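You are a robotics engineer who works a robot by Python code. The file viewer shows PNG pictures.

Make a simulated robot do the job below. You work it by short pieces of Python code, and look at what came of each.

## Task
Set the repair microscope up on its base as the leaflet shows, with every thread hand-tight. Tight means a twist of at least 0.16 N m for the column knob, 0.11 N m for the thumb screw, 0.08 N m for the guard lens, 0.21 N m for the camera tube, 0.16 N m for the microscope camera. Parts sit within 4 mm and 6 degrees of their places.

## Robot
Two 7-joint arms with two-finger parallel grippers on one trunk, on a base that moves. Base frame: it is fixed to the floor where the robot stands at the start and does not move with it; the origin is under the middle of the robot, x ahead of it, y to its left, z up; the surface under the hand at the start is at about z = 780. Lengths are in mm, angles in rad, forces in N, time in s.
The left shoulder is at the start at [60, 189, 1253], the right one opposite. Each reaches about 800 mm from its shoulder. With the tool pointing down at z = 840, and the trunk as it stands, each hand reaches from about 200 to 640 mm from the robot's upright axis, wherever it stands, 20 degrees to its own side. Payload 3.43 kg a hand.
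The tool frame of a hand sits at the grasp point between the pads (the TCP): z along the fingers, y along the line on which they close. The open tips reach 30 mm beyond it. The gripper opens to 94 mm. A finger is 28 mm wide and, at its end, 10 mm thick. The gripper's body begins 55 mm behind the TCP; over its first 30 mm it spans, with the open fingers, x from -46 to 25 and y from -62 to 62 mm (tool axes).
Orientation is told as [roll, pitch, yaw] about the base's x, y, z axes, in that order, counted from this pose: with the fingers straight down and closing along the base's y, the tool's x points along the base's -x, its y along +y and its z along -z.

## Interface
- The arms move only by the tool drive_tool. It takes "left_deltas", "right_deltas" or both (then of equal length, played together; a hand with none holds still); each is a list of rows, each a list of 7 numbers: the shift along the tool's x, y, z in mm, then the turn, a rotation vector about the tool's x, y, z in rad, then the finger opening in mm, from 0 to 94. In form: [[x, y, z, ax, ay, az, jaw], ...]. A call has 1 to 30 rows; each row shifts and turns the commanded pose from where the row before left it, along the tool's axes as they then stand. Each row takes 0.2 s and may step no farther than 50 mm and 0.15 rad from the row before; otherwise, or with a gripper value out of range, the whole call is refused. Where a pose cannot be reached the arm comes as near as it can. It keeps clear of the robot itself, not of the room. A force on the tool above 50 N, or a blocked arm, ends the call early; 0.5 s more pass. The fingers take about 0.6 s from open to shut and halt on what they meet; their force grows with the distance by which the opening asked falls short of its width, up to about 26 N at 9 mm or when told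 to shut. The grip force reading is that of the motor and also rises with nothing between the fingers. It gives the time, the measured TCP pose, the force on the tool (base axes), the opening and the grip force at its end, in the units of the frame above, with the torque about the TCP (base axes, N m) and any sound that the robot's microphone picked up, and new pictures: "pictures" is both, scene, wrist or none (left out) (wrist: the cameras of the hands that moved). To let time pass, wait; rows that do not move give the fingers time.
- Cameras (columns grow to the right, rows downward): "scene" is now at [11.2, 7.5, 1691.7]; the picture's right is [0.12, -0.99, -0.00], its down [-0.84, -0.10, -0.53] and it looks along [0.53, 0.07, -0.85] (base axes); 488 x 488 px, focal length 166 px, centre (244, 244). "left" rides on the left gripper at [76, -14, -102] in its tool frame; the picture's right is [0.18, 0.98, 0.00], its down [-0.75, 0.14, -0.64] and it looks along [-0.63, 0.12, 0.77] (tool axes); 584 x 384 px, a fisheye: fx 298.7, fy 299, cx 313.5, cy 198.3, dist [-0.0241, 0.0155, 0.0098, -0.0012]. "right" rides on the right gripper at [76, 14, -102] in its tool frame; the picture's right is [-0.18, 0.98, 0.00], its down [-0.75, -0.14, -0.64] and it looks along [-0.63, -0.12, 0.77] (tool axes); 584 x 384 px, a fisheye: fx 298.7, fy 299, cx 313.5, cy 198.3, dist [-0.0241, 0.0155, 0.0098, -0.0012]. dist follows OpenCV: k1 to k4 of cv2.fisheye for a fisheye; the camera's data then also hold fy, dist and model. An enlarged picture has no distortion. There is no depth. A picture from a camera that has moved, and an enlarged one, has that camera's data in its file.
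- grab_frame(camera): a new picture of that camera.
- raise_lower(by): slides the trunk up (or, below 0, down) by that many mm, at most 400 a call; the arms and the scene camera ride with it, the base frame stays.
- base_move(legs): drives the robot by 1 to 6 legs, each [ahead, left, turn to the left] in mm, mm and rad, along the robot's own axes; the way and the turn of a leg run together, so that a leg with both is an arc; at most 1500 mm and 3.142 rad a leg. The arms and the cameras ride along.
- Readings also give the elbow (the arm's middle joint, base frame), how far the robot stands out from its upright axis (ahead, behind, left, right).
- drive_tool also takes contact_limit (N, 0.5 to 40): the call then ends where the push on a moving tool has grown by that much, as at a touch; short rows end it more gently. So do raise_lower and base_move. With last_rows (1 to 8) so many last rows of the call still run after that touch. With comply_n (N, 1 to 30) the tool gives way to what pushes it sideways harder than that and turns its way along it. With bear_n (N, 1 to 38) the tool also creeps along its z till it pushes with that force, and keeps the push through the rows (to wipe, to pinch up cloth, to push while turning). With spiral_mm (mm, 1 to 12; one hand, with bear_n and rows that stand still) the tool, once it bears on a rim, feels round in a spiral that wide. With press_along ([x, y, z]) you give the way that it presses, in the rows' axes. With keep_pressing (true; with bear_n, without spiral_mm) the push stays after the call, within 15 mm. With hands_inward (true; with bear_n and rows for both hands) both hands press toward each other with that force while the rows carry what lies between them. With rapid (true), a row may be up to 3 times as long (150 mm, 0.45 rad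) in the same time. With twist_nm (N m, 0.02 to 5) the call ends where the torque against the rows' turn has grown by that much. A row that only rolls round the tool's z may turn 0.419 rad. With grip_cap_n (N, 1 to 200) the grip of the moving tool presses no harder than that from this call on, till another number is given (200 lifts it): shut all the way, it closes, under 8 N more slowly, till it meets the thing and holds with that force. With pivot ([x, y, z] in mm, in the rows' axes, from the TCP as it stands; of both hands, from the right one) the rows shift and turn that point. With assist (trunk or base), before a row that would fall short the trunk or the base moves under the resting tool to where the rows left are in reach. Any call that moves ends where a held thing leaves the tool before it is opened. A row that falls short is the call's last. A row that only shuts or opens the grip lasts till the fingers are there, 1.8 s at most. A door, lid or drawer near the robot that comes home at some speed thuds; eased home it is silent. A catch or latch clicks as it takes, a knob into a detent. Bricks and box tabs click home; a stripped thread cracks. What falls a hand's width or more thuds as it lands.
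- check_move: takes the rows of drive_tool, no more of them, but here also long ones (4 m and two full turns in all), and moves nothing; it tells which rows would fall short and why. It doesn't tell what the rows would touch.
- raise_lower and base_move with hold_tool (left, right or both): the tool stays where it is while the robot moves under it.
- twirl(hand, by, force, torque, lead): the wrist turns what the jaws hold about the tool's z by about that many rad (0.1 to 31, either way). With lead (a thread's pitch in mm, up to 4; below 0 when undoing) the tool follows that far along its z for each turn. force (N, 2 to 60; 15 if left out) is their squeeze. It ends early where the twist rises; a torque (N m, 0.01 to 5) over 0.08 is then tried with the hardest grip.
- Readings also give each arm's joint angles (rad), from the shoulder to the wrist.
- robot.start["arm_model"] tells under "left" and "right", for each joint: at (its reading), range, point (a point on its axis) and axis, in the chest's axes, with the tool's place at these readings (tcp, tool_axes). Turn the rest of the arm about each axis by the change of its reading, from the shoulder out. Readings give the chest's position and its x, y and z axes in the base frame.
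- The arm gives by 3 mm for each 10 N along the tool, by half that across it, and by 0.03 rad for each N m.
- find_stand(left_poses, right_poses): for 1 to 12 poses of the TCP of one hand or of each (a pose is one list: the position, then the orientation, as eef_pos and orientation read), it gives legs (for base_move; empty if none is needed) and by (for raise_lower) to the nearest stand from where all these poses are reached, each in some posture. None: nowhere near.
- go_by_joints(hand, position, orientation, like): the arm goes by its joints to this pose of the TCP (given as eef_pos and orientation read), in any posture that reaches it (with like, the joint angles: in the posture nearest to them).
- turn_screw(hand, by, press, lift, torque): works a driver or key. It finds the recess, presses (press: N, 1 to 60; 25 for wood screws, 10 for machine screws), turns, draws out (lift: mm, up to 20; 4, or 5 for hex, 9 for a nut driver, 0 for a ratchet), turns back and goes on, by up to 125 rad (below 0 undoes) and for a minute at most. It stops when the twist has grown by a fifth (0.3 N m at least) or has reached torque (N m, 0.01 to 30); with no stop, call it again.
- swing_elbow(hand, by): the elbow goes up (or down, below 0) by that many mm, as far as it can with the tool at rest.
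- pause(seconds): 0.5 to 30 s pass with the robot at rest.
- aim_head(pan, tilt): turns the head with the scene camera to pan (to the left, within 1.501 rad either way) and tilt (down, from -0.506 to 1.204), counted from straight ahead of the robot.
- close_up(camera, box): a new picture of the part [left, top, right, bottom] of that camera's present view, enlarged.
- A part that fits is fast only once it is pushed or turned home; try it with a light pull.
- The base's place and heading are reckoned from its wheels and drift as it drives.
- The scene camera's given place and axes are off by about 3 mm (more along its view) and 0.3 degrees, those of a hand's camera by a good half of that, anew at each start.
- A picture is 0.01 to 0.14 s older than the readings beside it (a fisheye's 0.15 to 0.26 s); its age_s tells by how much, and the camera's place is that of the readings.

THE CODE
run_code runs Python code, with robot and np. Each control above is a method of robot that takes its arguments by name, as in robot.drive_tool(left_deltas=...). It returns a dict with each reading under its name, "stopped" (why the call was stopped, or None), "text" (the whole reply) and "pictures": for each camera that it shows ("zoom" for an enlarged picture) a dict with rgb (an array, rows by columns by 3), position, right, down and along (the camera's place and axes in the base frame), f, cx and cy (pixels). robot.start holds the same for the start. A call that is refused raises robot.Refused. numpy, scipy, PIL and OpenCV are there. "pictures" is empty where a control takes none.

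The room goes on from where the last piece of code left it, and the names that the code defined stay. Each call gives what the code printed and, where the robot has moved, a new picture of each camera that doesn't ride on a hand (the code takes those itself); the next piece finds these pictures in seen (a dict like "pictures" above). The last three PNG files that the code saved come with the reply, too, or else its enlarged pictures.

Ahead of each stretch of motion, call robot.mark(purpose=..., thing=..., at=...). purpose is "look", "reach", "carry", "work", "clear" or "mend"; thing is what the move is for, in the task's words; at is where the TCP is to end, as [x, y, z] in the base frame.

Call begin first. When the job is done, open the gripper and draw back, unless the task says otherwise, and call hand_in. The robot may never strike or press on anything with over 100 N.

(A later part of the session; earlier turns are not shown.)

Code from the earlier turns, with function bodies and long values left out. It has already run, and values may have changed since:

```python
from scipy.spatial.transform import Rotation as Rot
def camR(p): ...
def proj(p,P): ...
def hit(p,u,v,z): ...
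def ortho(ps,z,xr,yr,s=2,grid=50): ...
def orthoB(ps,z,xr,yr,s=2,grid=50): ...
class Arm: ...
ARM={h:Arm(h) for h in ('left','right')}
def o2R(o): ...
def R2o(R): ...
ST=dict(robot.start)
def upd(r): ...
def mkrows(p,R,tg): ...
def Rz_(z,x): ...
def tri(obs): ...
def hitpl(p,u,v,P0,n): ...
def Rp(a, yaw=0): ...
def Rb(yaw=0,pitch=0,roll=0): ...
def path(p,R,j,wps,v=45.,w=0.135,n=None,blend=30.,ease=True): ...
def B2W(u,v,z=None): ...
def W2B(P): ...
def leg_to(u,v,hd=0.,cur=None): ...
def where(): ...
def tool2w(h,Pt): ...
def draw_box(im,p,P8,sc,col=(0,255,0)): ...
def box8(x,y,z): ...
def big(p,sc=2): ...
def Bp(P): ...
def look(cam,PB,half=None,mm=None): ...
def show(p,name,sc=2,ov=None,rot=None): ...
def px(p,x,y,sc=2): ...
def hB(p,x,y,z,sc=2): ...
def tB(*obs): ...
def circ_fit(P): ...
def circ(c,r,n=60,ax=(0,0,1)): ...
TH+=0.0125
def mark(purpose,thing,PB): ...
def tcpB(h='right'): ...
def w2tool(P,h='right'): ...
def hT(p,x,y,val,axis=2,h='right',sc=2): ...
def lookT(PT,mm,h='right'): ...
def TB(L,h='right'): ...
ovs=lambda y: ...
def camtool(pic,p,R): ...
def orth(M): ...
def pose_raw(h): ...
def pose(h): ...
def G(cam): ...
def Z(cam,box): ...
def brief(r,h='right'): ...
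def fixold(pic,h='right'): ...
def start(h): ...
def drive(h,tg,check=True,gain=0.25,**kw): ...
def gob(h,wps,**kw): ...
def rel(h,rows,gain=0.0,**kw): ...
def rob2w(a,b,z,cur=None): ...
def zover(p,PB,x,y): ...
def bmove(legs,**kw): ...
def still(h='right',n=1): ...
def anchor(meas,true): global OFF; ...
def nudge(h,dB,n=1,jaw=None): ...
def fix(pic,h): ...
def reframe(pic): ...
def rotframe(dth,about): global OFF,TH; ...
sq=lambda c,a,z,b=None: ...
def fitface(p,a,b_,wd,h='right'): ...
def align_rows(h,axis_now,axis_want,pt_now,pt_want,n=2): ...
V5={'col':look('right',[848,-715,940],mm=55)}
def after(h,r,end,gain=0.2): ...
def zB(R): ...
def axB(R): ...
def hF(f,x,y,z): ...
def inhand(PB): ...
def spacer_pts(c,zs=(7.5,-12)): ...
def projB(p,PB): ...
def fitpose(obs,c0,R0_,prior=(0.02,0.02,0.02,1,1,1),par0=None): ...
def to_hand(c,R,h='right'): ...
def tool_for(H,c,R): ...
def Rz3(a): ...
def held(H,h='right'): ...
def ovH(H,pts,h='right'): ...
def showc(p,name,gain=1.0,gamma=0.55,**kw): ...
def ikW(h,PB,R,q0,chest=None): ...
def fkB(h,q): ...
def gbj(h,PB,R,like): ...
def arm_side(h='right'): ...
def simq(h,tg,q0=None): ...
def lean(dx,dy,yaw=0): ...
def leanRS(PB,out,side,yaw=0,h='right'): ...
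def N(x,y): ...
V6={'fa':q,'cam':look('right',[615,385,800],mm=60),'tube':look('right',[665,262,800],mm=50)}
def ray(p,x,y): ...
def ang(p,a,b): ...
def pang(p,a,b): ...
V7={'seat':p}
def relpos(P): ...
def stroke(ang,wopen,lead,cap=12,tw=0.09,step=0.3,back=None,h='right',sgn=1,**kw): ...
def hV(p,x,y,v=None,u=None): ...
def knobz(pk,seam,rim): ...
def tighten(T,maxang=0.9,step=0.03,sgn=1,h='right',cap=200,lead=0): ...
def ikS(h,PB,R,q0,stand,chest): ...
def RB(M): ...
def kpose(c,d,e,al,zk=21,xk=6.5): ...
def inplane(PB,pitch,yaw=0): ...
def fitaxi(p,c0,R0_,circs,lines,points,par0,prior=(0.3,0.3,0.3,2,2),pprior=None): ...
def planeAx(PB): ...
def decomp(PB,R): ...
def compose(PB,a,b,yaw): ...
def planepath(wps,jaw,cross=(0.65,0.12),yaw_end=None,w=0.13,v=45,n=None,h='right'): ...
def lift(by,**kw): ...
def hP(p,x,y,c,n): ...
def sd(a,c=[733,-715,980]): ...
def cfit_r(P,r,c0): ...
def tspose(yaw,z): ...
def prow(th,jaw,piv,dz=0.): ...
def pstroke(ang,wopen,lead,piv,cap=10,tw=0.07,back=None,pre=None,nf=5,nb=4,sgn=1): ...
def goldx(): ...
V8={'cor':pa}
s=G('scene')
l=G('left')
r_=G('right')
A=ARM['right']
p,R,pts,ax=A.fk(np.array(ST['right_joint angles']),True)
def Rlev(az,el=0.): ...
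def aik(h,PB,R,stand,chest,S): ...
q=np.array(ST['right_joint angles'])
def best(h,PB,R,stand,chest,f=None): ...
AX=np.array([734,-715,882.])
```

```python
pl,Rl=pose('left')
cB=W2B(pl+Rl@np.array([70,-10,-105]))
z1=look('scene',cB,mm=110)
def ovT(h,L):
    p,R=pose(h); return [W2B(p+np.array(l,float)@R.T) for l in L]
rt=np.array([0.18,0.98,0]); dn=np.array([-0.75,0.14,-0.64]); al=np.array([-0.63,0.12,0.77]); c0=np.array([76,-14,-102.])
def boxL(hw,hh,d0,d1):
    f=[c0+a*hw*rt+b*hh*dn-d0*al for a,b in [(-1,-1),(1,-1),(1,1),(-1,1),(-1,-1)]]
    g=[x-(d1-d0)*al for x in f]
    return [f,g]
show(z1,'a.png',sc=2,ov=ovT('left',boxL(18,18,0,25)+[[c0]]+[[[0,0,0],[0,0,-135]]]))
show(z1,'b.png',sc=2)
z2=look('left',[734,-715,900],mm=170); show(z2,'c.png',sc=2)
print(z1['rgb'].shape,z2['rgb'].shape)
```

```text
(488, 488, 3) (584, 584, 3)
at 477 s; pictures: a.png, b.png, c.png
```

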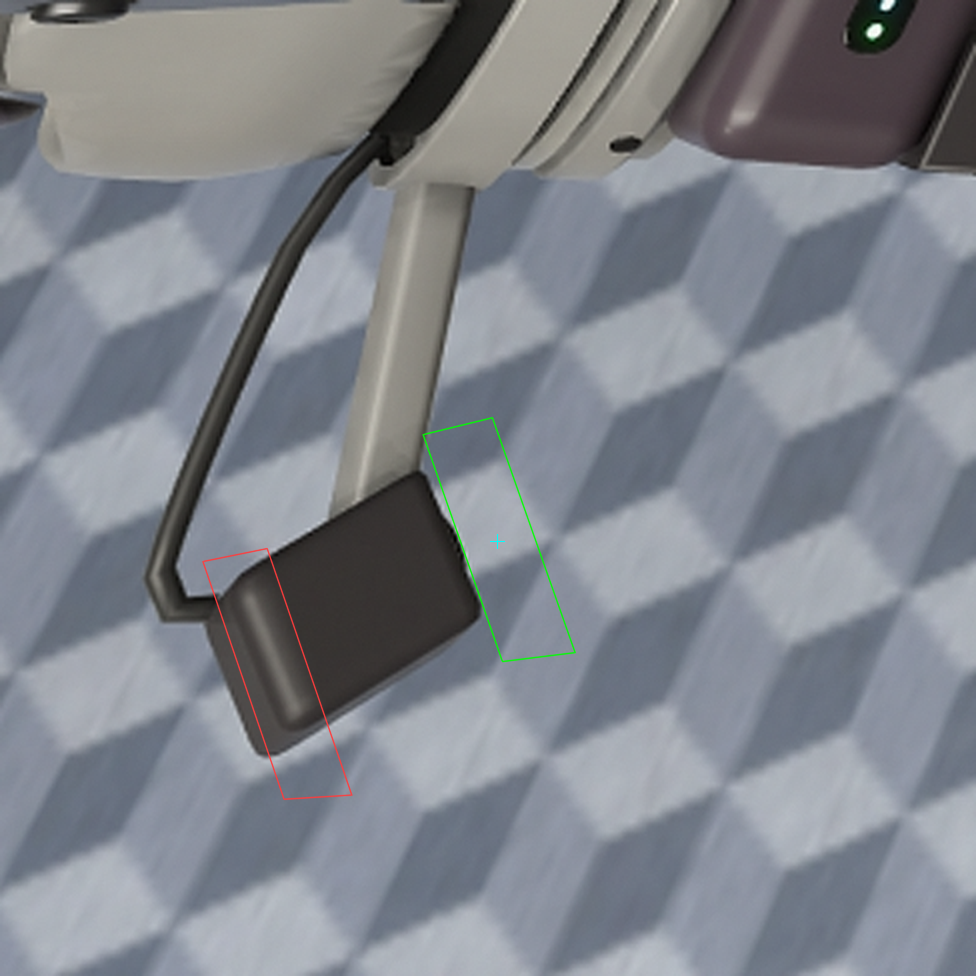

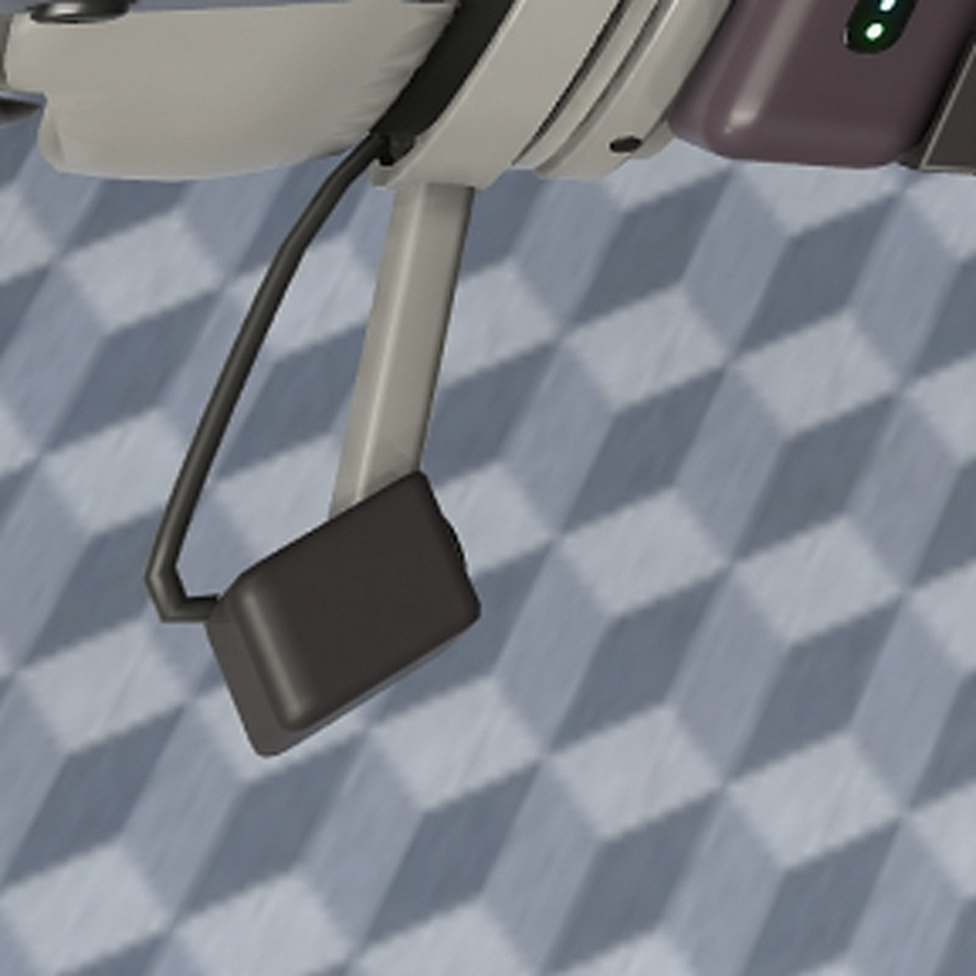

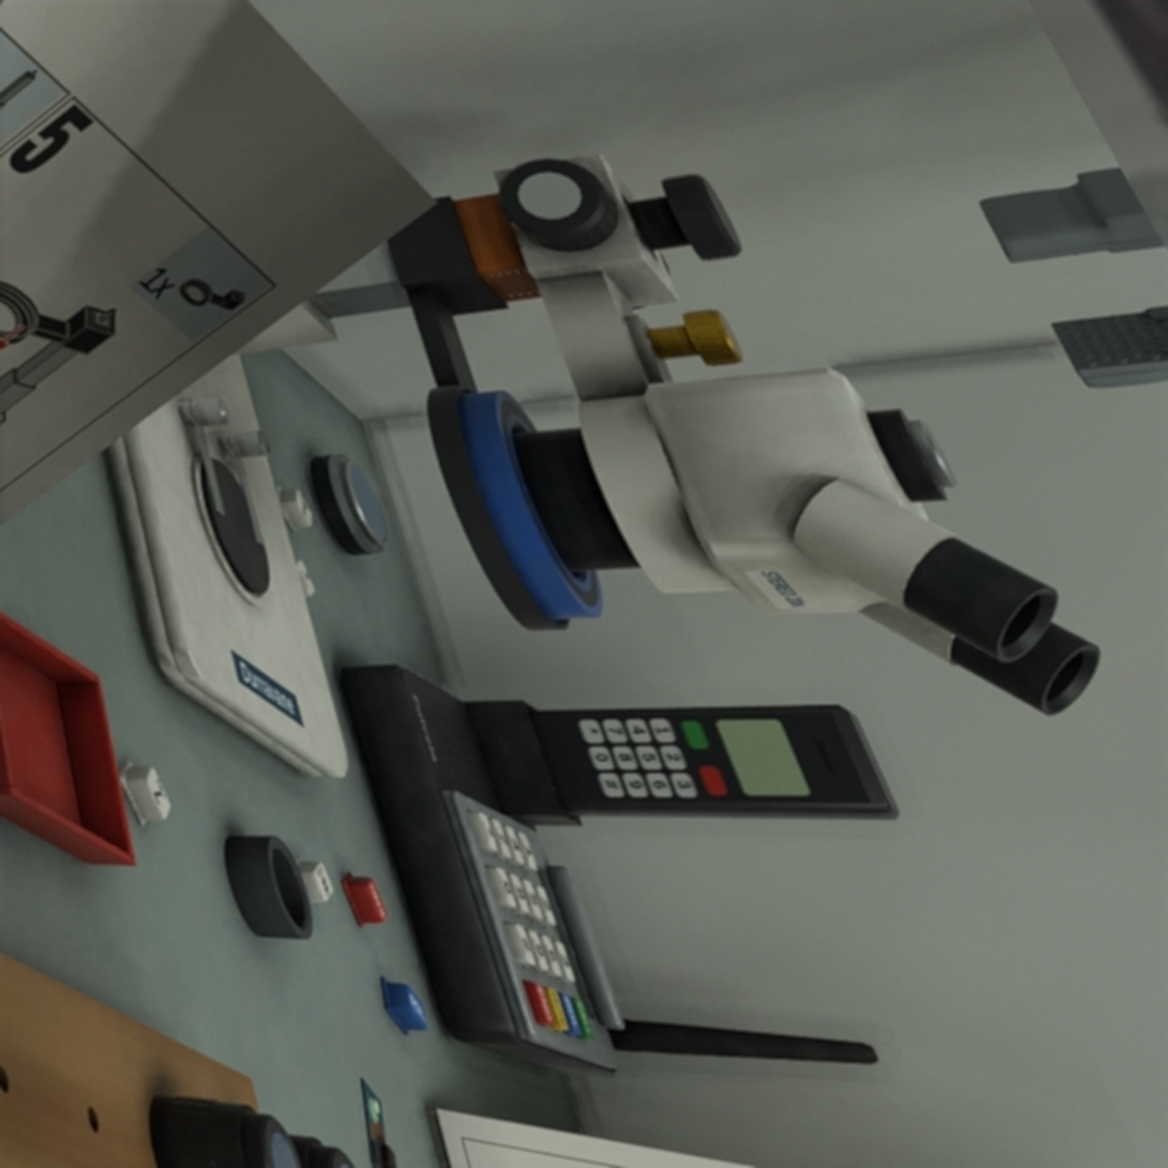

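```python
z3=look('left',[640,-560,790],mm=190); show(z3,'a.png',sc=2)
print('eyecup',hB(z2,268,885,790),'keycap',hB(z2,145,793,786),'tray',hB(z2,132,862,800),hB(z2,97,677,800))
print([ (k,list(v.keys())) for k,v in [('V5',V5),('V6',V6),('V7',V7),('V8',V8)]])
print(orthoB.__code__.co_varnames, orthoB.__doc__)
show(V8['cor'],'b.png',sc=2)
```

```text
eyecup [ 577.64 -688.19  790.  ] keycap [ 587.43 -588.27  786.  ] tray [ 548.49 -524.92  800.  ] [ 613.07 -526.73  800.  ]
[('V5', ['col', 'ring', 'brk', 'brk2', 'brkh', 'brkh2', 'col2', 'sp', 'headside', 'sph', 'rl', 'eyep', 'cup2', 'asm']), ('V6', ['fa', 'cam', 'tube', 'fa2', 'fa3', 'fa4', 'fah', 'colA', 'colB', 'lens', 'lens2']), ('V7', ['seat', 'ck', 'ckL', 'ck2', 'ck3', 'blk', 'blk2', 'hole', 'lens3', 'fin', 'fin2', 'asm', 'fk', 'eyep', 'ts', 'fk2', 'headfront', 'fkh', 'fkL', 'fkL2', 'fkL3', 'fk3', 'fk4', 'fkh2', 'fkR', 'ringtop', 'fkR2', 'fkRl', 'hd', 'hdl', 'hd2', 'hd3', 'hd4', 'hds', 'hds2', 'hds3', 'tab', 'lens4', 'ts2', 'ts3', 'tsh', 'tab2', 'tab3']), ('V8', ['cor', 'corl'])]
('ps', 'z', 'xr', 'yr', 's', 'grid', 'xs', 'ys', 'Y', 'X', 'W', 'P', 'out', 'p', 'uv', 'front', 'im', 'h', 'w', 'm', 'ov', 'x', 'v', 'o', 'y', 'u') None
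at 477 s; pictures: a.png, b.png
```

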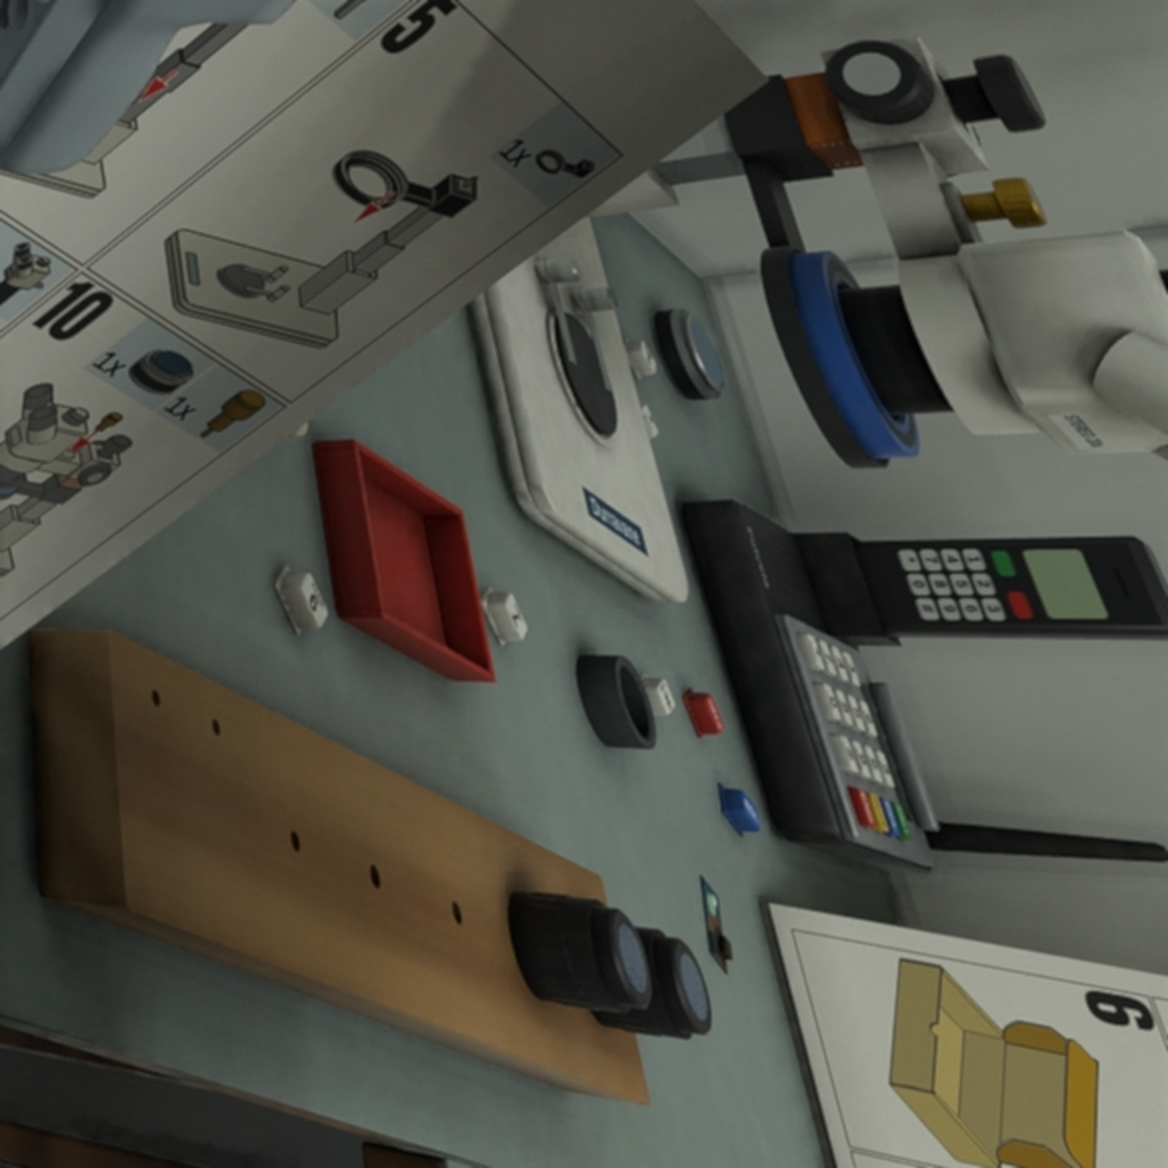

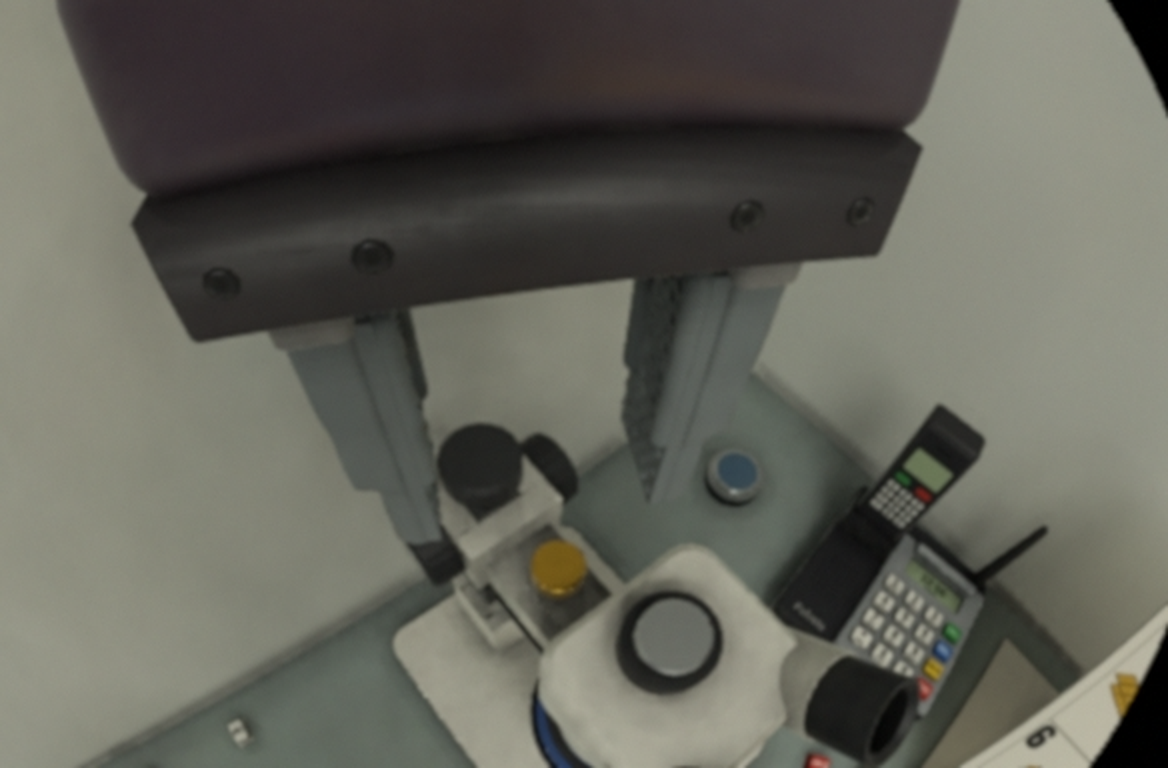

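```python
c=V8['cor']
print('handset',tB((z2,838,706),(c,935,412)),tB((z2,890,812),(c,975,452)))
print('antenna',tB((z2,877,1052),(c,1046,529)))
print('lens top',tB((z2,368,500),(c,737,469)))
print('R tube mouth',tB((z2,1071,676),(c,890,728)))
print('phone corner',tB((z2,343,672),(c,778,607)))
zr=look('right',[824,-941,790],mm=60); show(zr,'a.png'); V8['lens5']=zr
zr2=look('right',[700,-800,1000],mm=200); show(zr2,'b.png')
z4=look('left',[560,-950,950],mm=300); show(z4,'c.png')
V8['z2']=z2; V8['z3']=z3
```

```text
handset (array([ 718.45, -973.13,  961.52]), [array([-3.6, -3.6]), array([2.3, 0.3])]) (array([ 676.32, -970.5 ,  962.19]), [array([0.6, 0.5]), array([-0.3, -0. ])])
antenna (array([  586.61, -1008.76,   918.6 ]), [array([-2.1, -1.7]), array([0.9, 0. ])])
lens top (array([ 820.46, -939.85,  804.65]), [array([-1.2, -2.5]), array([1.4, 0.6])])
R tube mouth (array([ 664.96, -738.71, 1056.9 ]), [array([1.2, 1. ]), array([-1.1, -0.3])])
phone corner (array([ 713.33, -879.08,  786.78]), [array([-2.1, -3.4]), array([1.8, 0.6])])
at 477 s; pictures: a.png, b.png, c.png
```

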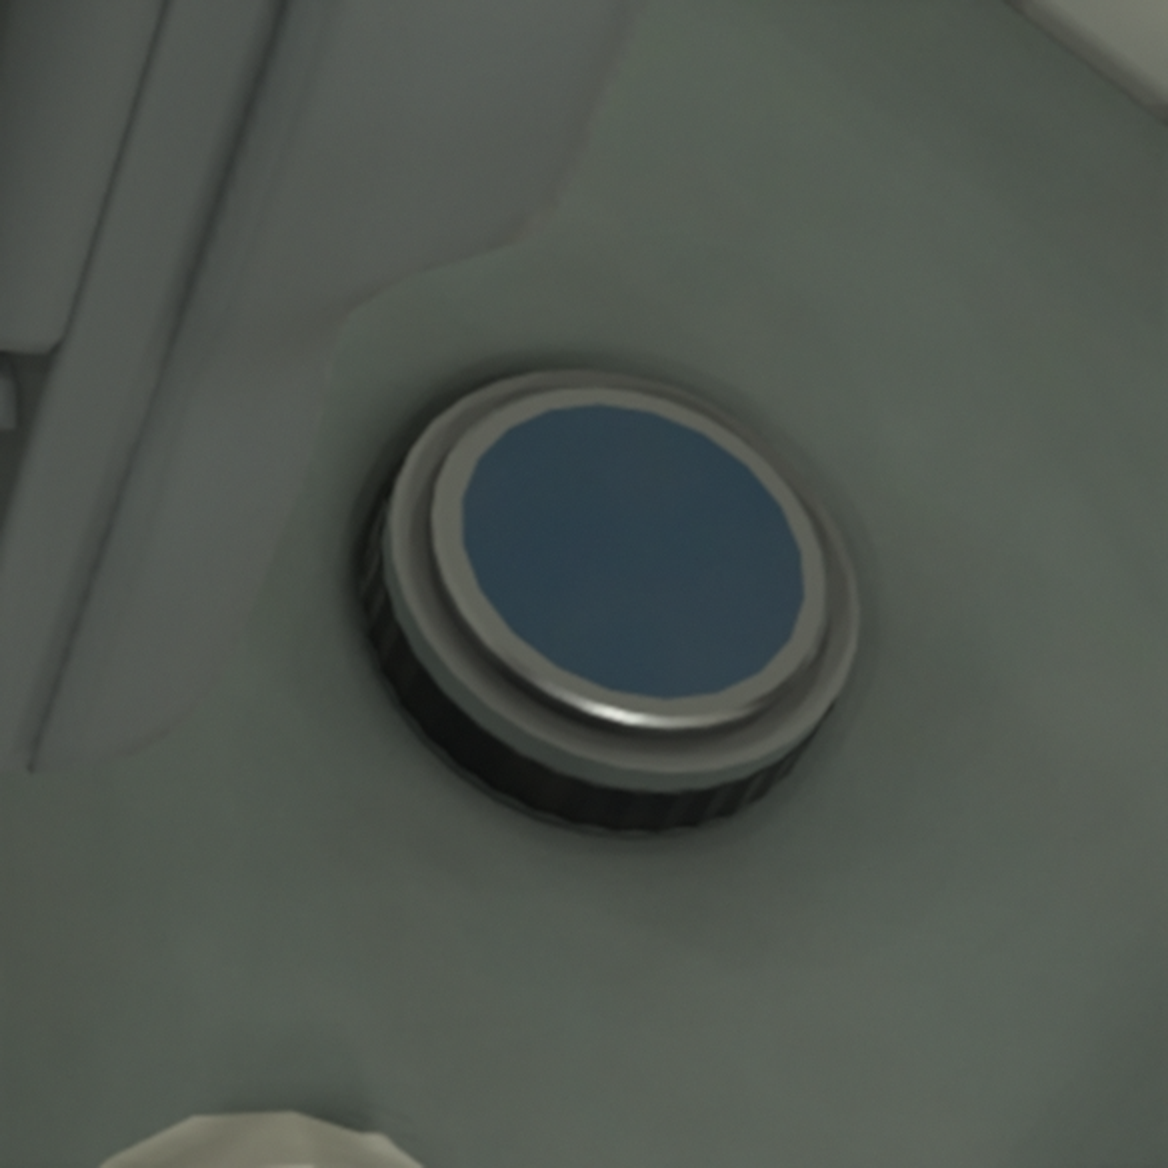

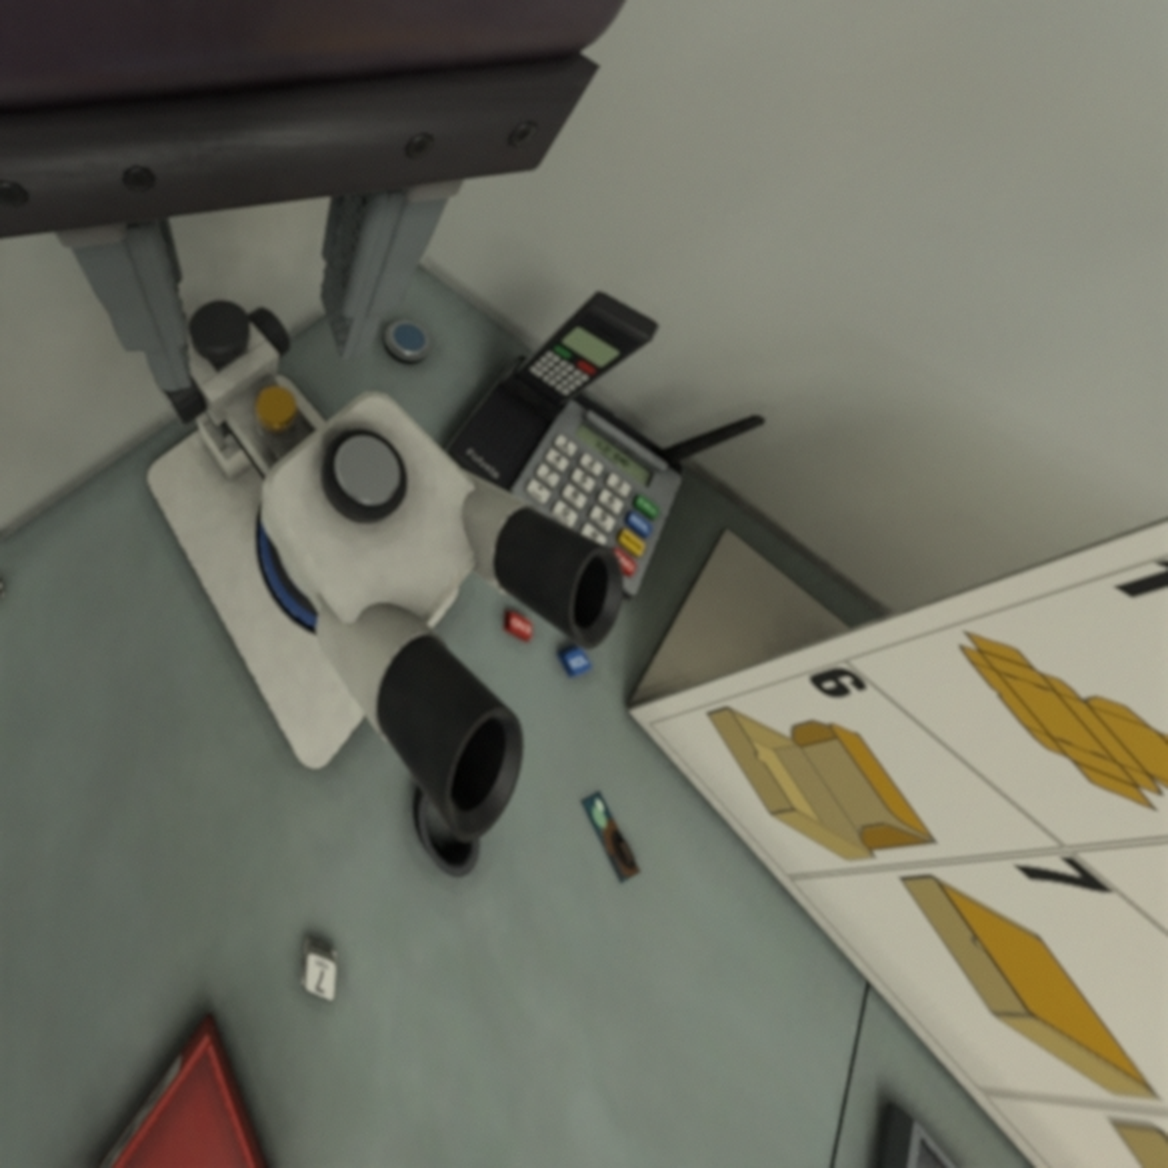

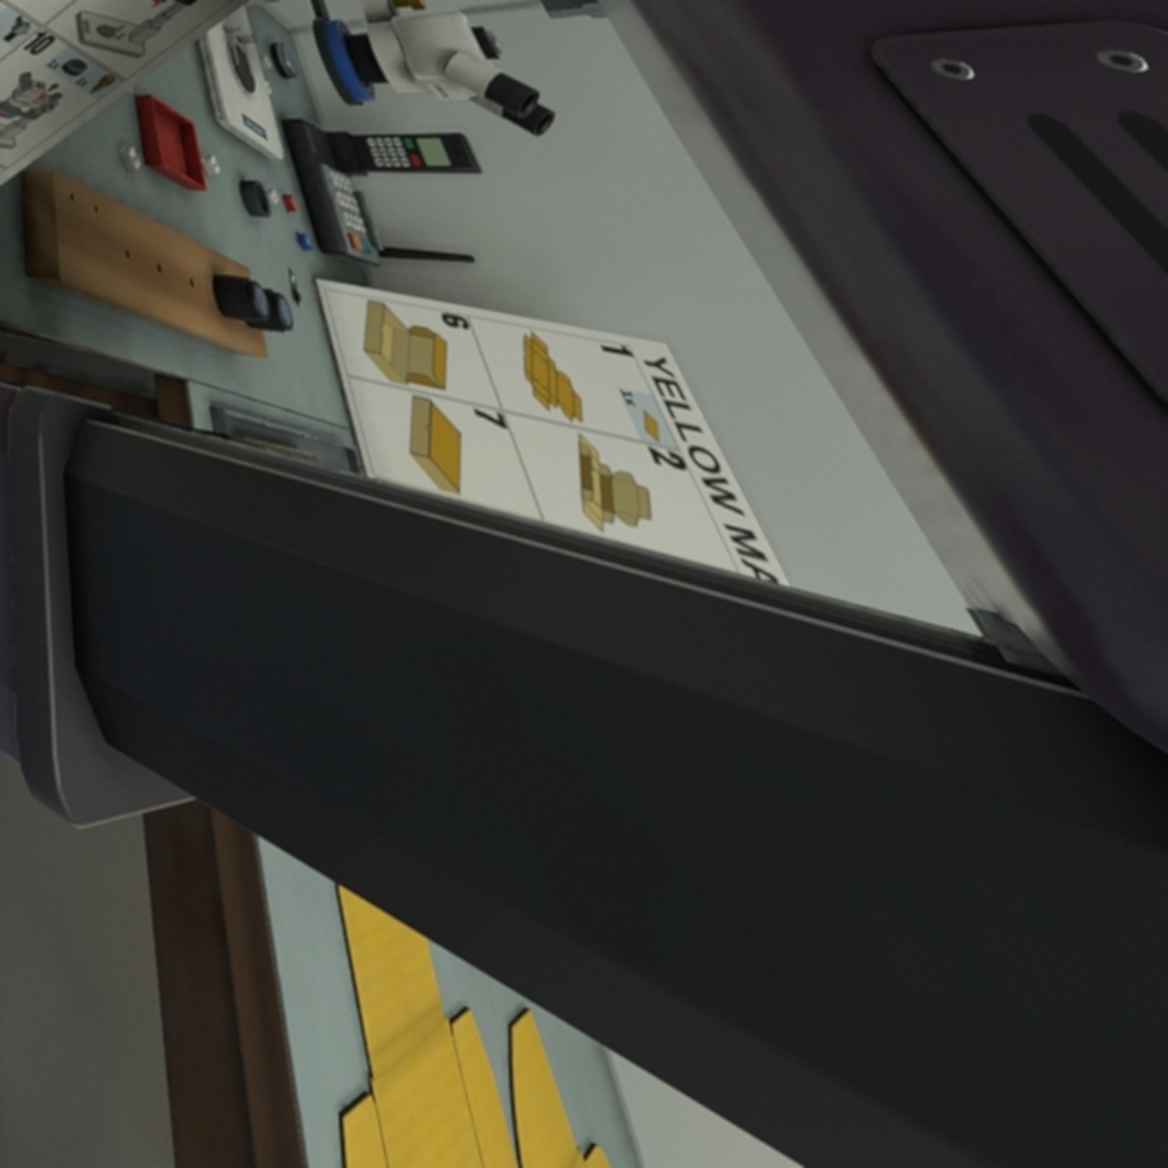

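```python
def cylpts(a,b,r,n=16,m=6):
    a=np.array(a,float); b=np.array(b,float); d=(b-a)/np.linalg.norm(b-a); e=np.cross(d,[0.3,1,0.1]); e/=np.linalg.norm(e); f=np.cross(d,e)
    t=np.linspace(0,2*np.pi,n,endpoint=False)
    return np.concatenate([a+(b-a)*s+r*(np.outer(np.cos(t),e)+np.outer(np.sin(t),f)) for s in np.linspace(0,1,m)]+[[a,b]])
def boxpts(lo,hi,st=12):
    g=[np.linspace(l,h,max(2,int((h-l)/st)+1)) for l,h in zip(lo,hi)]; P=np.array(np.meshgrid(*g)).reshape(3,-1).T
    return P[np.any((P==np.array(lo))|(P==np.array(hi)),1)]
OBS={'tubes':np.r_[cylpts([712,-684,1006],[666,-684,1052],15),cylpts([712,-746,1006],[666,-746,1052],15)],
 'head':np.r_[boxpts([695,-753,973],[767,-677,1033]),cylpts([740,-715,1033],[740,-715,1047],17),cylpts([734,-715,950],[734,-715,973],38)],
 'ring':np.r_[cylpts([734,-715,898],[734,-715,922],49.3,32,3),cylpts([734,-715,898],[734,-715,899],40,32,1),boxpts([783,-725,898],[830,-705,908],8)],
 'column':np.r_[boxpts([828,-735,798],[868,-695,991]),cylpts([848,-715,1005],[848,-715,1020],18),cylpts([848,-672,971],[848,-758,971],17),cylpts([795.6,-715,980],[795.6,-715,1004],8)],
 'base':boxpts([643,-798,797],[885,-632,798],10),
 'phone':np.r_[boxpts([580,-1020,800],[725,-880,825],15),boxpts([674,-998,825],[722,-968,962]),cylpts([587,-1009,820],[587,-1009,920],4)],
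 'cup':cylpts([576,-689,790],[576,-689,799],19),'tray':boxpts([548,-527,790],[615,-430,801]),'key':cylpts([587,-588,785],[587,-588,791],12),
 'eyep':np.r_[cylpts([456,-490,807],[456,-490,846],16),cylpts([456,-549,807],[456,-549,846],16),boxpts([420,-580,800],[492,-270,807],15)],
 'mailer':np.array([[u,-845-s*130,780+s*280] for u in np.arange(100,545,15) for s in np.linspace(0,1,15)]),
 'leaf':np.array([[405+s*135,v,780+s*285] for v in np.arange(-80,346,15) for s in np.linspace(0,1,15)])}
def segd(P,a,b):
    d=b-a; t=np.clip((P-a)@d/(d@d),0,1); return np.linalg.norm(P-a-t[:,None]*d,axis=1)
def boxd(P,lo,hi): return np.linalg.norm(np.maximum(np.maximum(np.array(lo)-P,P-np.array(hi)),0),axis=1)
def armB(h,q,stand,chest):
    Rc=Rot.from_euler('z',stand[2]).as_matrix(); ch=np.array([stand[0],stand[1],chest])+Rc@np.array([4,0,0])
    p,R,pts,_=ARM[h].fk(np.array(q),True); return Rc@p+ch,Rc@R,pts@Rc.T+ch
def clear(h,q,stand,chest,jaw=70,skip=(),obs=None):
    p,R,pts=armB(h,q,stand,chest); sy=-1 if h=='left' else 1
    cam=p+R@np.array([88,sy*16.3,-117.]); out={}
    caps=[('up',pts[1],pts[2],62),('up2',pts[2],pts[3],62),('elb',pts[3],pts[4],58),('fore',pts[4],pts[5],50),('wrist',pts[5],p-R[:,2]*125,48),('cam',cam,cam,21),('stalk',cam,p+R@np.array([30,0,-130]),8)]
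    bx=[('hous',[-46,-52,-125],[25,52,-55]),('hous2',[-25,-62,-85],[25,62,-55]),('f1',[-14,jaw/2,-55],[14,jaw/2+16,3]),('f2',[-14,-jaw/2-16,-55],[14,-jaw/2,3]),('t1',[-14,jaw/2,3],[14,jaw/2+10,30]),('t2',[-14,-jaw/2-10,3],[14,-jaw/2,30])]
    for n,P in (obs or OBS).items():
        if n in skip: continue
        T=(P-p)@R
        L=[(float((segd(P,a,b+1e-3)-r).min()),k) for k,a,b,r in caps]+[(float(boxd(T,lo,hi).min()),k) for k,lo,hi in bx]
        out[n]=min(L)
    C=[(np.minimum(a,b)-r,np.maximum(a,b)+r,k) for k,a,b,r in caps]
    for k,lo,hi in bx:
        V=p+np.array(np.meshgrid(*zip(lo,hi))).reshape(3,-1).T@R.T; C.append((V.min(0),V.max(0),k))
    out['wall']=min((917-hi[0],k) for lo,hi,k in C); out['wallR']=min((lo[1]+1075,k) for lo,hi,k in C); out['table']=min((lo[2]-780.5,k) for lo,hi,k in C)
    return out
def worst(c,n=3): return [(k,round(v[0]),v[1]) for k,v in sorted(c.items(),key=lambda kv:kv[1][0])[:n]]
LENS=np.array([824,-941.])
def pickpose(az,ln,c=LENS,z0=780.5,gap=1.5):
    R=Rb(az,-ln); M=axB(R)
    # lowest tip corner 'gap' above z0 and on the lens axis
    corner=np.array([14,0,30.]) if (M@[14,0,30])[2]<(M@[-14,0,30])[2] else np.array([-14,0,30.])
    P=np.r_[c,z0+gap]-M@corner
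    return P,R
SS=(190,-525,-np.pi/2)
for chest in (1315,1250,1200):
  for az,ln in [(-39,10),(-39,25),(-39,35),(-20,20),(-55,25)]:
    P,R=pickpose(np.radians(az),np.radians(ln)); res=[]
    for S in np.arange(1.6,3.2,0.1):
        for q,m,j in aik('left',P,R,SS,chest,S):
            if m>0.03: 
                c_=clear('left',q,SS,chest); c_.pop('table'); res.append((round(S,1),np.round(q[1:6],2),worst(c_,2)))
    print(chest,az,ln,np.round(P))
    for x in res[::2]: print('    ',x)
```

```text
1315 -39 10 [ 831. -946.  814.]
1315 -39 25 [ 824. -941.  815.]
     (np.float64(2.4), array([1.73, 0.4 , 0.27, 0.01, 0.31]), [('phone', 23, 'hous2'), ('tubes', 34, 'fore')])
1315 -39 35 [ 820. -937.  815.]
     (np.float64(2.5), array([1.61, 0.68, 0.21, 0.15, 0.03]), [('tubes', 13, 'fore'), ('phone', 18, 'cam')])
     (np.float64(2.7), array([ 1.71,  0.18,  0.81, -0.03, -0.17]), [('phone', 18, 'cam'), ('tubes', 31, 'fore')])
1315 -20 20 [ 827. -942.  815.]
     (np.float64(2.2), array([ 2.05,  0.01,  0.14, -0.21,  0.63]), [('phone', 21, 'wrist'), ('tubes', 29, 'elb')])
1315 -55 25 [ 824. -941.  815.]
     (np.float64(2.3), array([1.81, 0.4 , 0.09, 0.33, 0.45]), [('tubes', 14, 'fore'), ('head', 30, 'fore')])
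     (np.float64(2.4), array([1.77, 0.32, 0.32, 0.41, 0.36]), [('tubes', 27, 'fore'), ('phone', 36, 'hous2')])
     (np.float64(2.5), array([1.83, 0.03, 0.64, 0.56, 0.27]), [('phone', 36, 'hous2'), ('tubes', 40, 'fore')])
1250 -39 10 [ 831. -946.  814.]
     (np.float64(2.1), array([1.83, 0.11, 0.17, 0.  , 0.87]), [('tubes', 16, 'elb'), ('wall', 26, 'hous')])
1250 -39 25 [ 824. -941.  815.]
     (np.float64(2.4), array([1.34, 0.77, 0.29, 0.01, 0.31]), [('phone', 24, 'hous2'), ('tubes', 34, 'fore')])
     (np.float64(2.6), array([1.47, 0.21, 0.92, 0.03, 0.11]), [('phone', 24, 'hous2'), ('wall', 45, 't1')])
1250 -39 35 [ 820. -937.  815.]
     (np.float64(2.5), array([1.24, 0.99, 0.27, 0.15, 0.03]), [('tubes', 13, 'fore'), ('phone', 18, 'cam')])
     (np.float64(2.7), array([ 1.33,  0.52,  0.85, -0.03, -0.17]), [('phone', 18, 'cam'), ('tubes', 31, 'fore')])
1250 -20 20 [ 827. -942.  815.]
     (np.float64(2.3), array([ 1.46,  0.62,  0.22, -0.25,  0.53]), [('phone', 21, 'wrist'), ('tubes', 43, 'elb')])
     (np.float64(2.5), array([ 1.59,  0.05,  0.86, -0.38,  0.34]), [('phone', 21, 'wrist'), ('wall', 50, 'hous')])
1250 -55 25 [ 824. -941.  815.]
     (np.float64(2.3), array([1.39, 0.84, 0.07, 0.33, 0.45]), [('tubes', 14, 'fore'), ('head', 30, 'fore')])
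     (np.float64(2.4), array([1.36, 0.72, 0.32, 0.41, 0.36]), [('tubes', 27, 'fore'), ('phone', 36, 'hous2')])
     (np.float64(2.5), array([1.39, 0.51, 0.61, 0.56, 0.27]), [('phone', 36, 'hous2'), ('tubes', 40, 'fore')])
     (np.float64(2.6), array([1.55, 0.06, 1.  , 0.83, 0.19]), [('phone', 36, 'hous2'), ('wall', 40, 'hous')])
1200 -39 10 [ 831. -946.  814.]
     (np.float64(2.1), array([1.47, 0.51, 0.12, 0.  , 0.87]), [('tubes', 16, 'elb'), ('wall', 26, 'hous')])
     (np.float64(2.3), array([1.52, 0.09, 0.7 , 0.  , 0.67]), [('wall', 26, 'hous'), ('phone', 39, 'hous2')])
1200 -39 25 [ 824. -941.  815.]
     (np.float64(2.3), array([1.11, 1.04, 0.15, 0.01, 0.41]), [('tubes', 22, 'fore'), ('phone', 24, 'hous2')])
     (np.float64(2.5), array([1.15, 0.65, 0.7 , 0.01, 0.21]), [('phone', 24, 'hous2'), ('tubes', 45, 'fore')])
1200 -39 35 [ 820. -937.  815.]
     (np.float64(2.4), array([1.01, 1.24, 0.15, 0.04, 0.13]), [('tubes', 4, 'fore'), ('phone', 19, 'cam')])
     (np.float64(2.6), array([ 1.04,  0.87,  0.69, -0.07, -0.07]), [('phone', 19, 'cam'), ('tubes', 22, 'fore')])
1200 -20 20 [ 827. -942.  815.]
     (np.float64(2.3), array([ 1.21,  0.78,  0.32, -0.25,  0.53]), [('phone', 21, 'wrist'), ('tubes', 43, 'elb')])
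     (np.float64(2.5), array([ 1.36,  0.18,  0.96, -0.38,  0.34]), [('phone', 21, 'wrist'), ('wall', 50, 'hous')])
1200 -55 25 [ 824. -941.  815.]
     (np.float64(2.3), array([1.13, 0.99, 0.18, 0.33, 0.45]), [('tubes', 14, 'fore'), ('head', 30, 'fore')])
     (np.float64(2.4), array([1.13, 0.83, 0.44, 0.41, 0.36]), [('tubes', 27, 'fore'), ('phone', 36, 'hous2')])
     (np.float64(2.5), array([1.18, 0.59, 0.73, 0.56, 0.27]), [('phone', 36, 'hous2'), ('tubes', 40, 'fore')])
     (np.float64(2.6), array([1.35, 0.13, 1.12, 0.83, 0.19]), [('phone', 36, 'hous2'), ('wall', 40, 'hous')])
at 477 s; pictures: none, as the robot has not moved
```

```python
def levpose(c,zb,az,e=np.radians(8),g=7.5,zc=20.):
    "camera-down pose; lens axis through c, lens bottom at zb, finger top edge g above it at tool z=zc"
    R=Rb(az,-(np.pi/2-e)); M=axB(R); return np.r_[c[0],c[1],zb+g]-M@np.array([-14,0,zc]),R
for chest in (1250,1200):
  print('chest',chest)
  for a in (-125,-115,-100,-85,-70,-55,-40,-25):
    P,R=levpose((734,-715),882,np.radians(a)); res=[]
    for S in np.arange(2.0,3.8,0.05):
        for q,m,j in aik('left',P,R,SS,chest,S):
            if m>0.05 and abs(q[6])<2: res.append((m,S,q))
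    if not res: print(a,None); continue
    m,S,q=max(res,key=lambda x:x[0]); print(a,np.round(P),'S',round(res[0][1],2),round(res[-1][1],2),np.round(q,2),worst(clear('left',q,SS,chest,58),4))
  for a in (-90,-80,-70):
    P,R=levpose((848,-715),1020.3,np.radians(a)); res=[]
    for S in np.arange(2.0,3.8,0.05):
        for q,m,j in aik('left',P,R,SS,chest,S):
            if m>0.05 and abs(q[6])<2: res.append((m,S,q))
    m,S,q=max(res,key=lambda x:x[0]); print('ped',a,np.round(P),'S',round(res[0][1],2),round(res[-1][1],2),np.round(q,2),worst(clear('left',q,SS,chest,68),4))
  for a in (-45,-30,-15):
    P,R=pickpose(np.radians(a),np.radians(25),c=(848,-715),z0=1020.3); res=[]
    for S in np.arange(1.5,3.8,0.05):
        for q,m,j in aik('left',P,R,SS,chest,S):
            if m>0.05 and abs(q[6])<2: res.append((m,S,q))
    m,S,q=max(res,key=lambda x:x[0]); print('set',a,np.round(P),'S',round(res[0][1],2),round(res[-1][1],2),np.round(q,2),worst(clear('left',q,SS,chest,64),4))
```

```text
chest 1250
-125 None
-115 [ 743. -695.  878.] S 2.45 2.65 [ 1.74  1.94 -0.17  0.88 -2.17 -1.71  0.4 ] [('ring', 4, 'f1'), ('table', 5, 'cam'), ('column', 21, 'hous2'), ('head', 37, 'hous')]
-100 [ 738. -694.  878.] S 2.6 2.9 [ 1.8   1.59  0.36  0.9  -2.   -1.55  0.27] [('ring', 4, 'f2'), ('table', 5, 'cam'), ('head', 37, 'hous'), ('column', 45, 'f1')]
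-85 [ 732. -693.  878.] S 2.75 3.1 [ 1.85  1.29  1.09  0.47 -1.79 -1.49  0.29] [('ring', 4, 'f1'), ('table', 5, 'cam'), ('head', 37, 'hous'), ('base', 44, 'cam')]
-70 [ 727. -695.  878.] S 2.85 3.35 [ 1.86  1.17  1.21  0.66 -1.53 -1.43  0.09] [('ring', 4, 'f1'), ('table', 5, 'cam'), ('base', 31, 'cam'), ('head', 37, 'hous')]
-55 [ 722. -697.  878.] S 3.1 3.55 [ 1.82  1.17  1.14  0.99 -1.19 -1.49 -0.15] [('ring', 4, 'f2'), ('table', 6, 'cam'), ('base', 11, 'cam'), ('key', 19, 'cam')]
-40 [ 717. -701.  878.] S 3.3 3.7 [ 1.66  1.17  1.21  1.08 -0.78 -1.65 -0.22] [('ring', 3, 'f1'), ('table', 6, 'cam'), ('base', 15, 'cam'), ('key', 19, 'cam')]
-25 [ 714. -706.  878.] S 3.4 3.65 [ 1.36  1.13  1.33  1.04 -0.22 -1.78 -0.08] [('cup', -10, 'cam'), ('ring', 3, 'f1'), ('table', 6, 'cam'), ('tubes', 26, 'elb')]
ped -90 [ 848. -693. 1017.] S 2.3 2.65 [ 1.77  1.26  0.34  1.   -1.82 -1.55  0.53] [('column', 0, 't2'), ('wall', 7, 'hous2'), ('head', 31, 'f2'), ('tubes', 75, 'hous2')]
ped -80 [ 844. -694. 1017.] S 2.4 2.8 [ 1.79  0.93  1.05  0.57 -1.68 -1.48  0.59] [('column', 0, 't2'), ('wall', 21, 'hous2'), ('head', 23, 'f2'), ('tubes', 58, 'hous2')]
ped -70 [ 841. -695. 1017.] S 2.45 2.95 [ 1.78  0.81  1.1   0.79 -1.51 -1.38  0.44] [('column', 0, 'f2'), ('head', 11, 'hous2'), ('wall', 25, 't1'), ('tubes', 43, 'hous2')]
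set -45 [ 848. -715. 1055.] S 2.15 2.6 [ 1.41  0.54  0.45  1.56  0.84  0.34 -1.39] [('column', 14, 't1'), ('wall', 19, 'hous'), ('head', 41, 'f2'), ('tubes', 81, 'cam')]
set -30 [ 848. -715. 1055.] S 2.2 2.6 [ 1.36  0.58  0.33  1.69  0.81  0.18 -1.09] [('column', 14, 't1'), ('wall', 26, 't1'), ('head', 48, 'f2'), ('tubes', 60, 'cam')]
set -15 [ 848. -715. 1055.] S 2.2 2.65 [ 1.3   0.54  0.38  1.67 -0.04  0.11  0.04] [('column', 14, 't1'), ('wall', 34, 't1'), ('tubes', 54, 'cam'), ('head', 56, 'cam')]
chest 1200
-125 [ 746. -697.  878.] S 2.35 2.55 [ 1.69  1.74  0.01  0.8  -2.27 -1.82  0.45] [('ring', 4, 'f1'), ('column', 4, 'hous2'), ('wall', 5, 'fore'), ('table', 5, 'cam')]
-115 [ 743. -695.  878.] S 2.45 2.7 [ 1.74  1.58  0.18  0.94 -2.18 -1.68  0.36] [('ring', 4, 'f1'), ('table', 5, 'cam'), ('column', 21, 'hous2'), ('head', 37, 'hous')]
-100 [ 738. -694.  878.] S 2.55 2.95 [ 1.8   1.32  0.58  0.95 -2.   -1.55  0.27] [('ring', 4, 'f2'), ('table', 5, 'cam'), ('head', 37, 'hous'), ('column', 45, 'f1')]
-85 [ 732. -693.  878.] S 2.7 3.15 [ 1.85  1.03  1.23  0.6  -1.79 -1.49  0.29] [('ring', 4, 'f1'), ('table', 5, 'cam'), ('head', 37, 'hous'), ('base', 44, 'cam')]
-70 [ 727. -695.  878.] S 2.95 3.35 [ 1.86  0.96  1.19  0.95 -1.52 -1.43  0.04] [('ring', 4, 'f1'), ('table', 5, 'cam'), ('base', 32, 'cam'), ('head', 37, 'hous')]
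-55 [ 722. -697.  878.] S 3.15 3.55 [ 1.82  0.99  1.09  1.26 -1.18 -1.51 -0.2 ] [('ring', 4, 'f2'), ('table', 6, 'cam'), ('base', 11, 'cam'), ('key', 19, 'cam')]
-40 [ 717. -701.  878.] S 3.35 3.75 [ 1.66  0.91  1.3   1.24 -0.78 -1.65 -0.22] [('ring', 3, 'f1'), ('table', 6, 'cam'), ('base', 15, 'cam'), ('key', 19, 'cam')]
-25 [ 714. -706.  878.] S 3.45 3.65 [ 1.36  0.86  1.43  1.2  -0.22 -1.78 -0.08] [('cup', -10, 'cam'), ('ring', 3, 'f1'), ('table', 6, 'cam'), ('tubes', 26, 'elb')]
ped -90 [ 848. -693. 1017.] S 2.25 2.6 [ 1.77  1.18  0.2   1.23 -1.82 -1.55  0.53] [('column', 0, 't2'), ('wall', 7, 'hous2'), ('head', 31, 'f2'), ('tubes', 75, 'hous2')]
ped -80 [ 844. -694. 1017.] S 2.3 2.75 [ 1.79  0.74  1.12  0.65 -1.69 -1.48  0.64] [('column', 0, 't2'), ('wall', 21, 'hous2'), ('head', 23, 'f2'), ('tubes', 58, 'hous2')]
ped -70 [ 841. -695. 1017.] S 2.45 2.9 [ 1.78  0.62  1.14  0.9  -1.51 -1.38  0.5 ] [('column', 0, 'f2'), ('head', 11, 'hous2'), ('wall', 25, 't1'), ('tubes', 44, 'hous2')]
set -45 [ 848. -715. 1055.] S 2.05 2.45 [ 1.41  0.5   0.3   1.66  0.66  0.41 -1.2 ] [('column', 14, 't2'), ('wall', 19, 'hous'), ('head', 41, 'f2'), ('tubes', 81, 'cam')]
set -30 [ 848. -715. 1055.] S 2.05 2.5 [ 1.36  0.4   0.45  1.61  0.45  0.3  -0.71] [('column', 14, 't1'), ('wall', 26, 't1'), ('head', 49, 'f2'), ('tubes', 60, 'cam')]
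set -15 [ 848. -715. 1055.] S 2.1 2.5 [ 1.3   0.37  0.49  1.59 -0.02  0.26  0.02] [('column', 14, 't2'), ('wall', 34, 't1'), ('tubes', 54, 'cam'), ('head', 56, 'cam')]
at 477 s; pictures: none, as the robot has not moved
```

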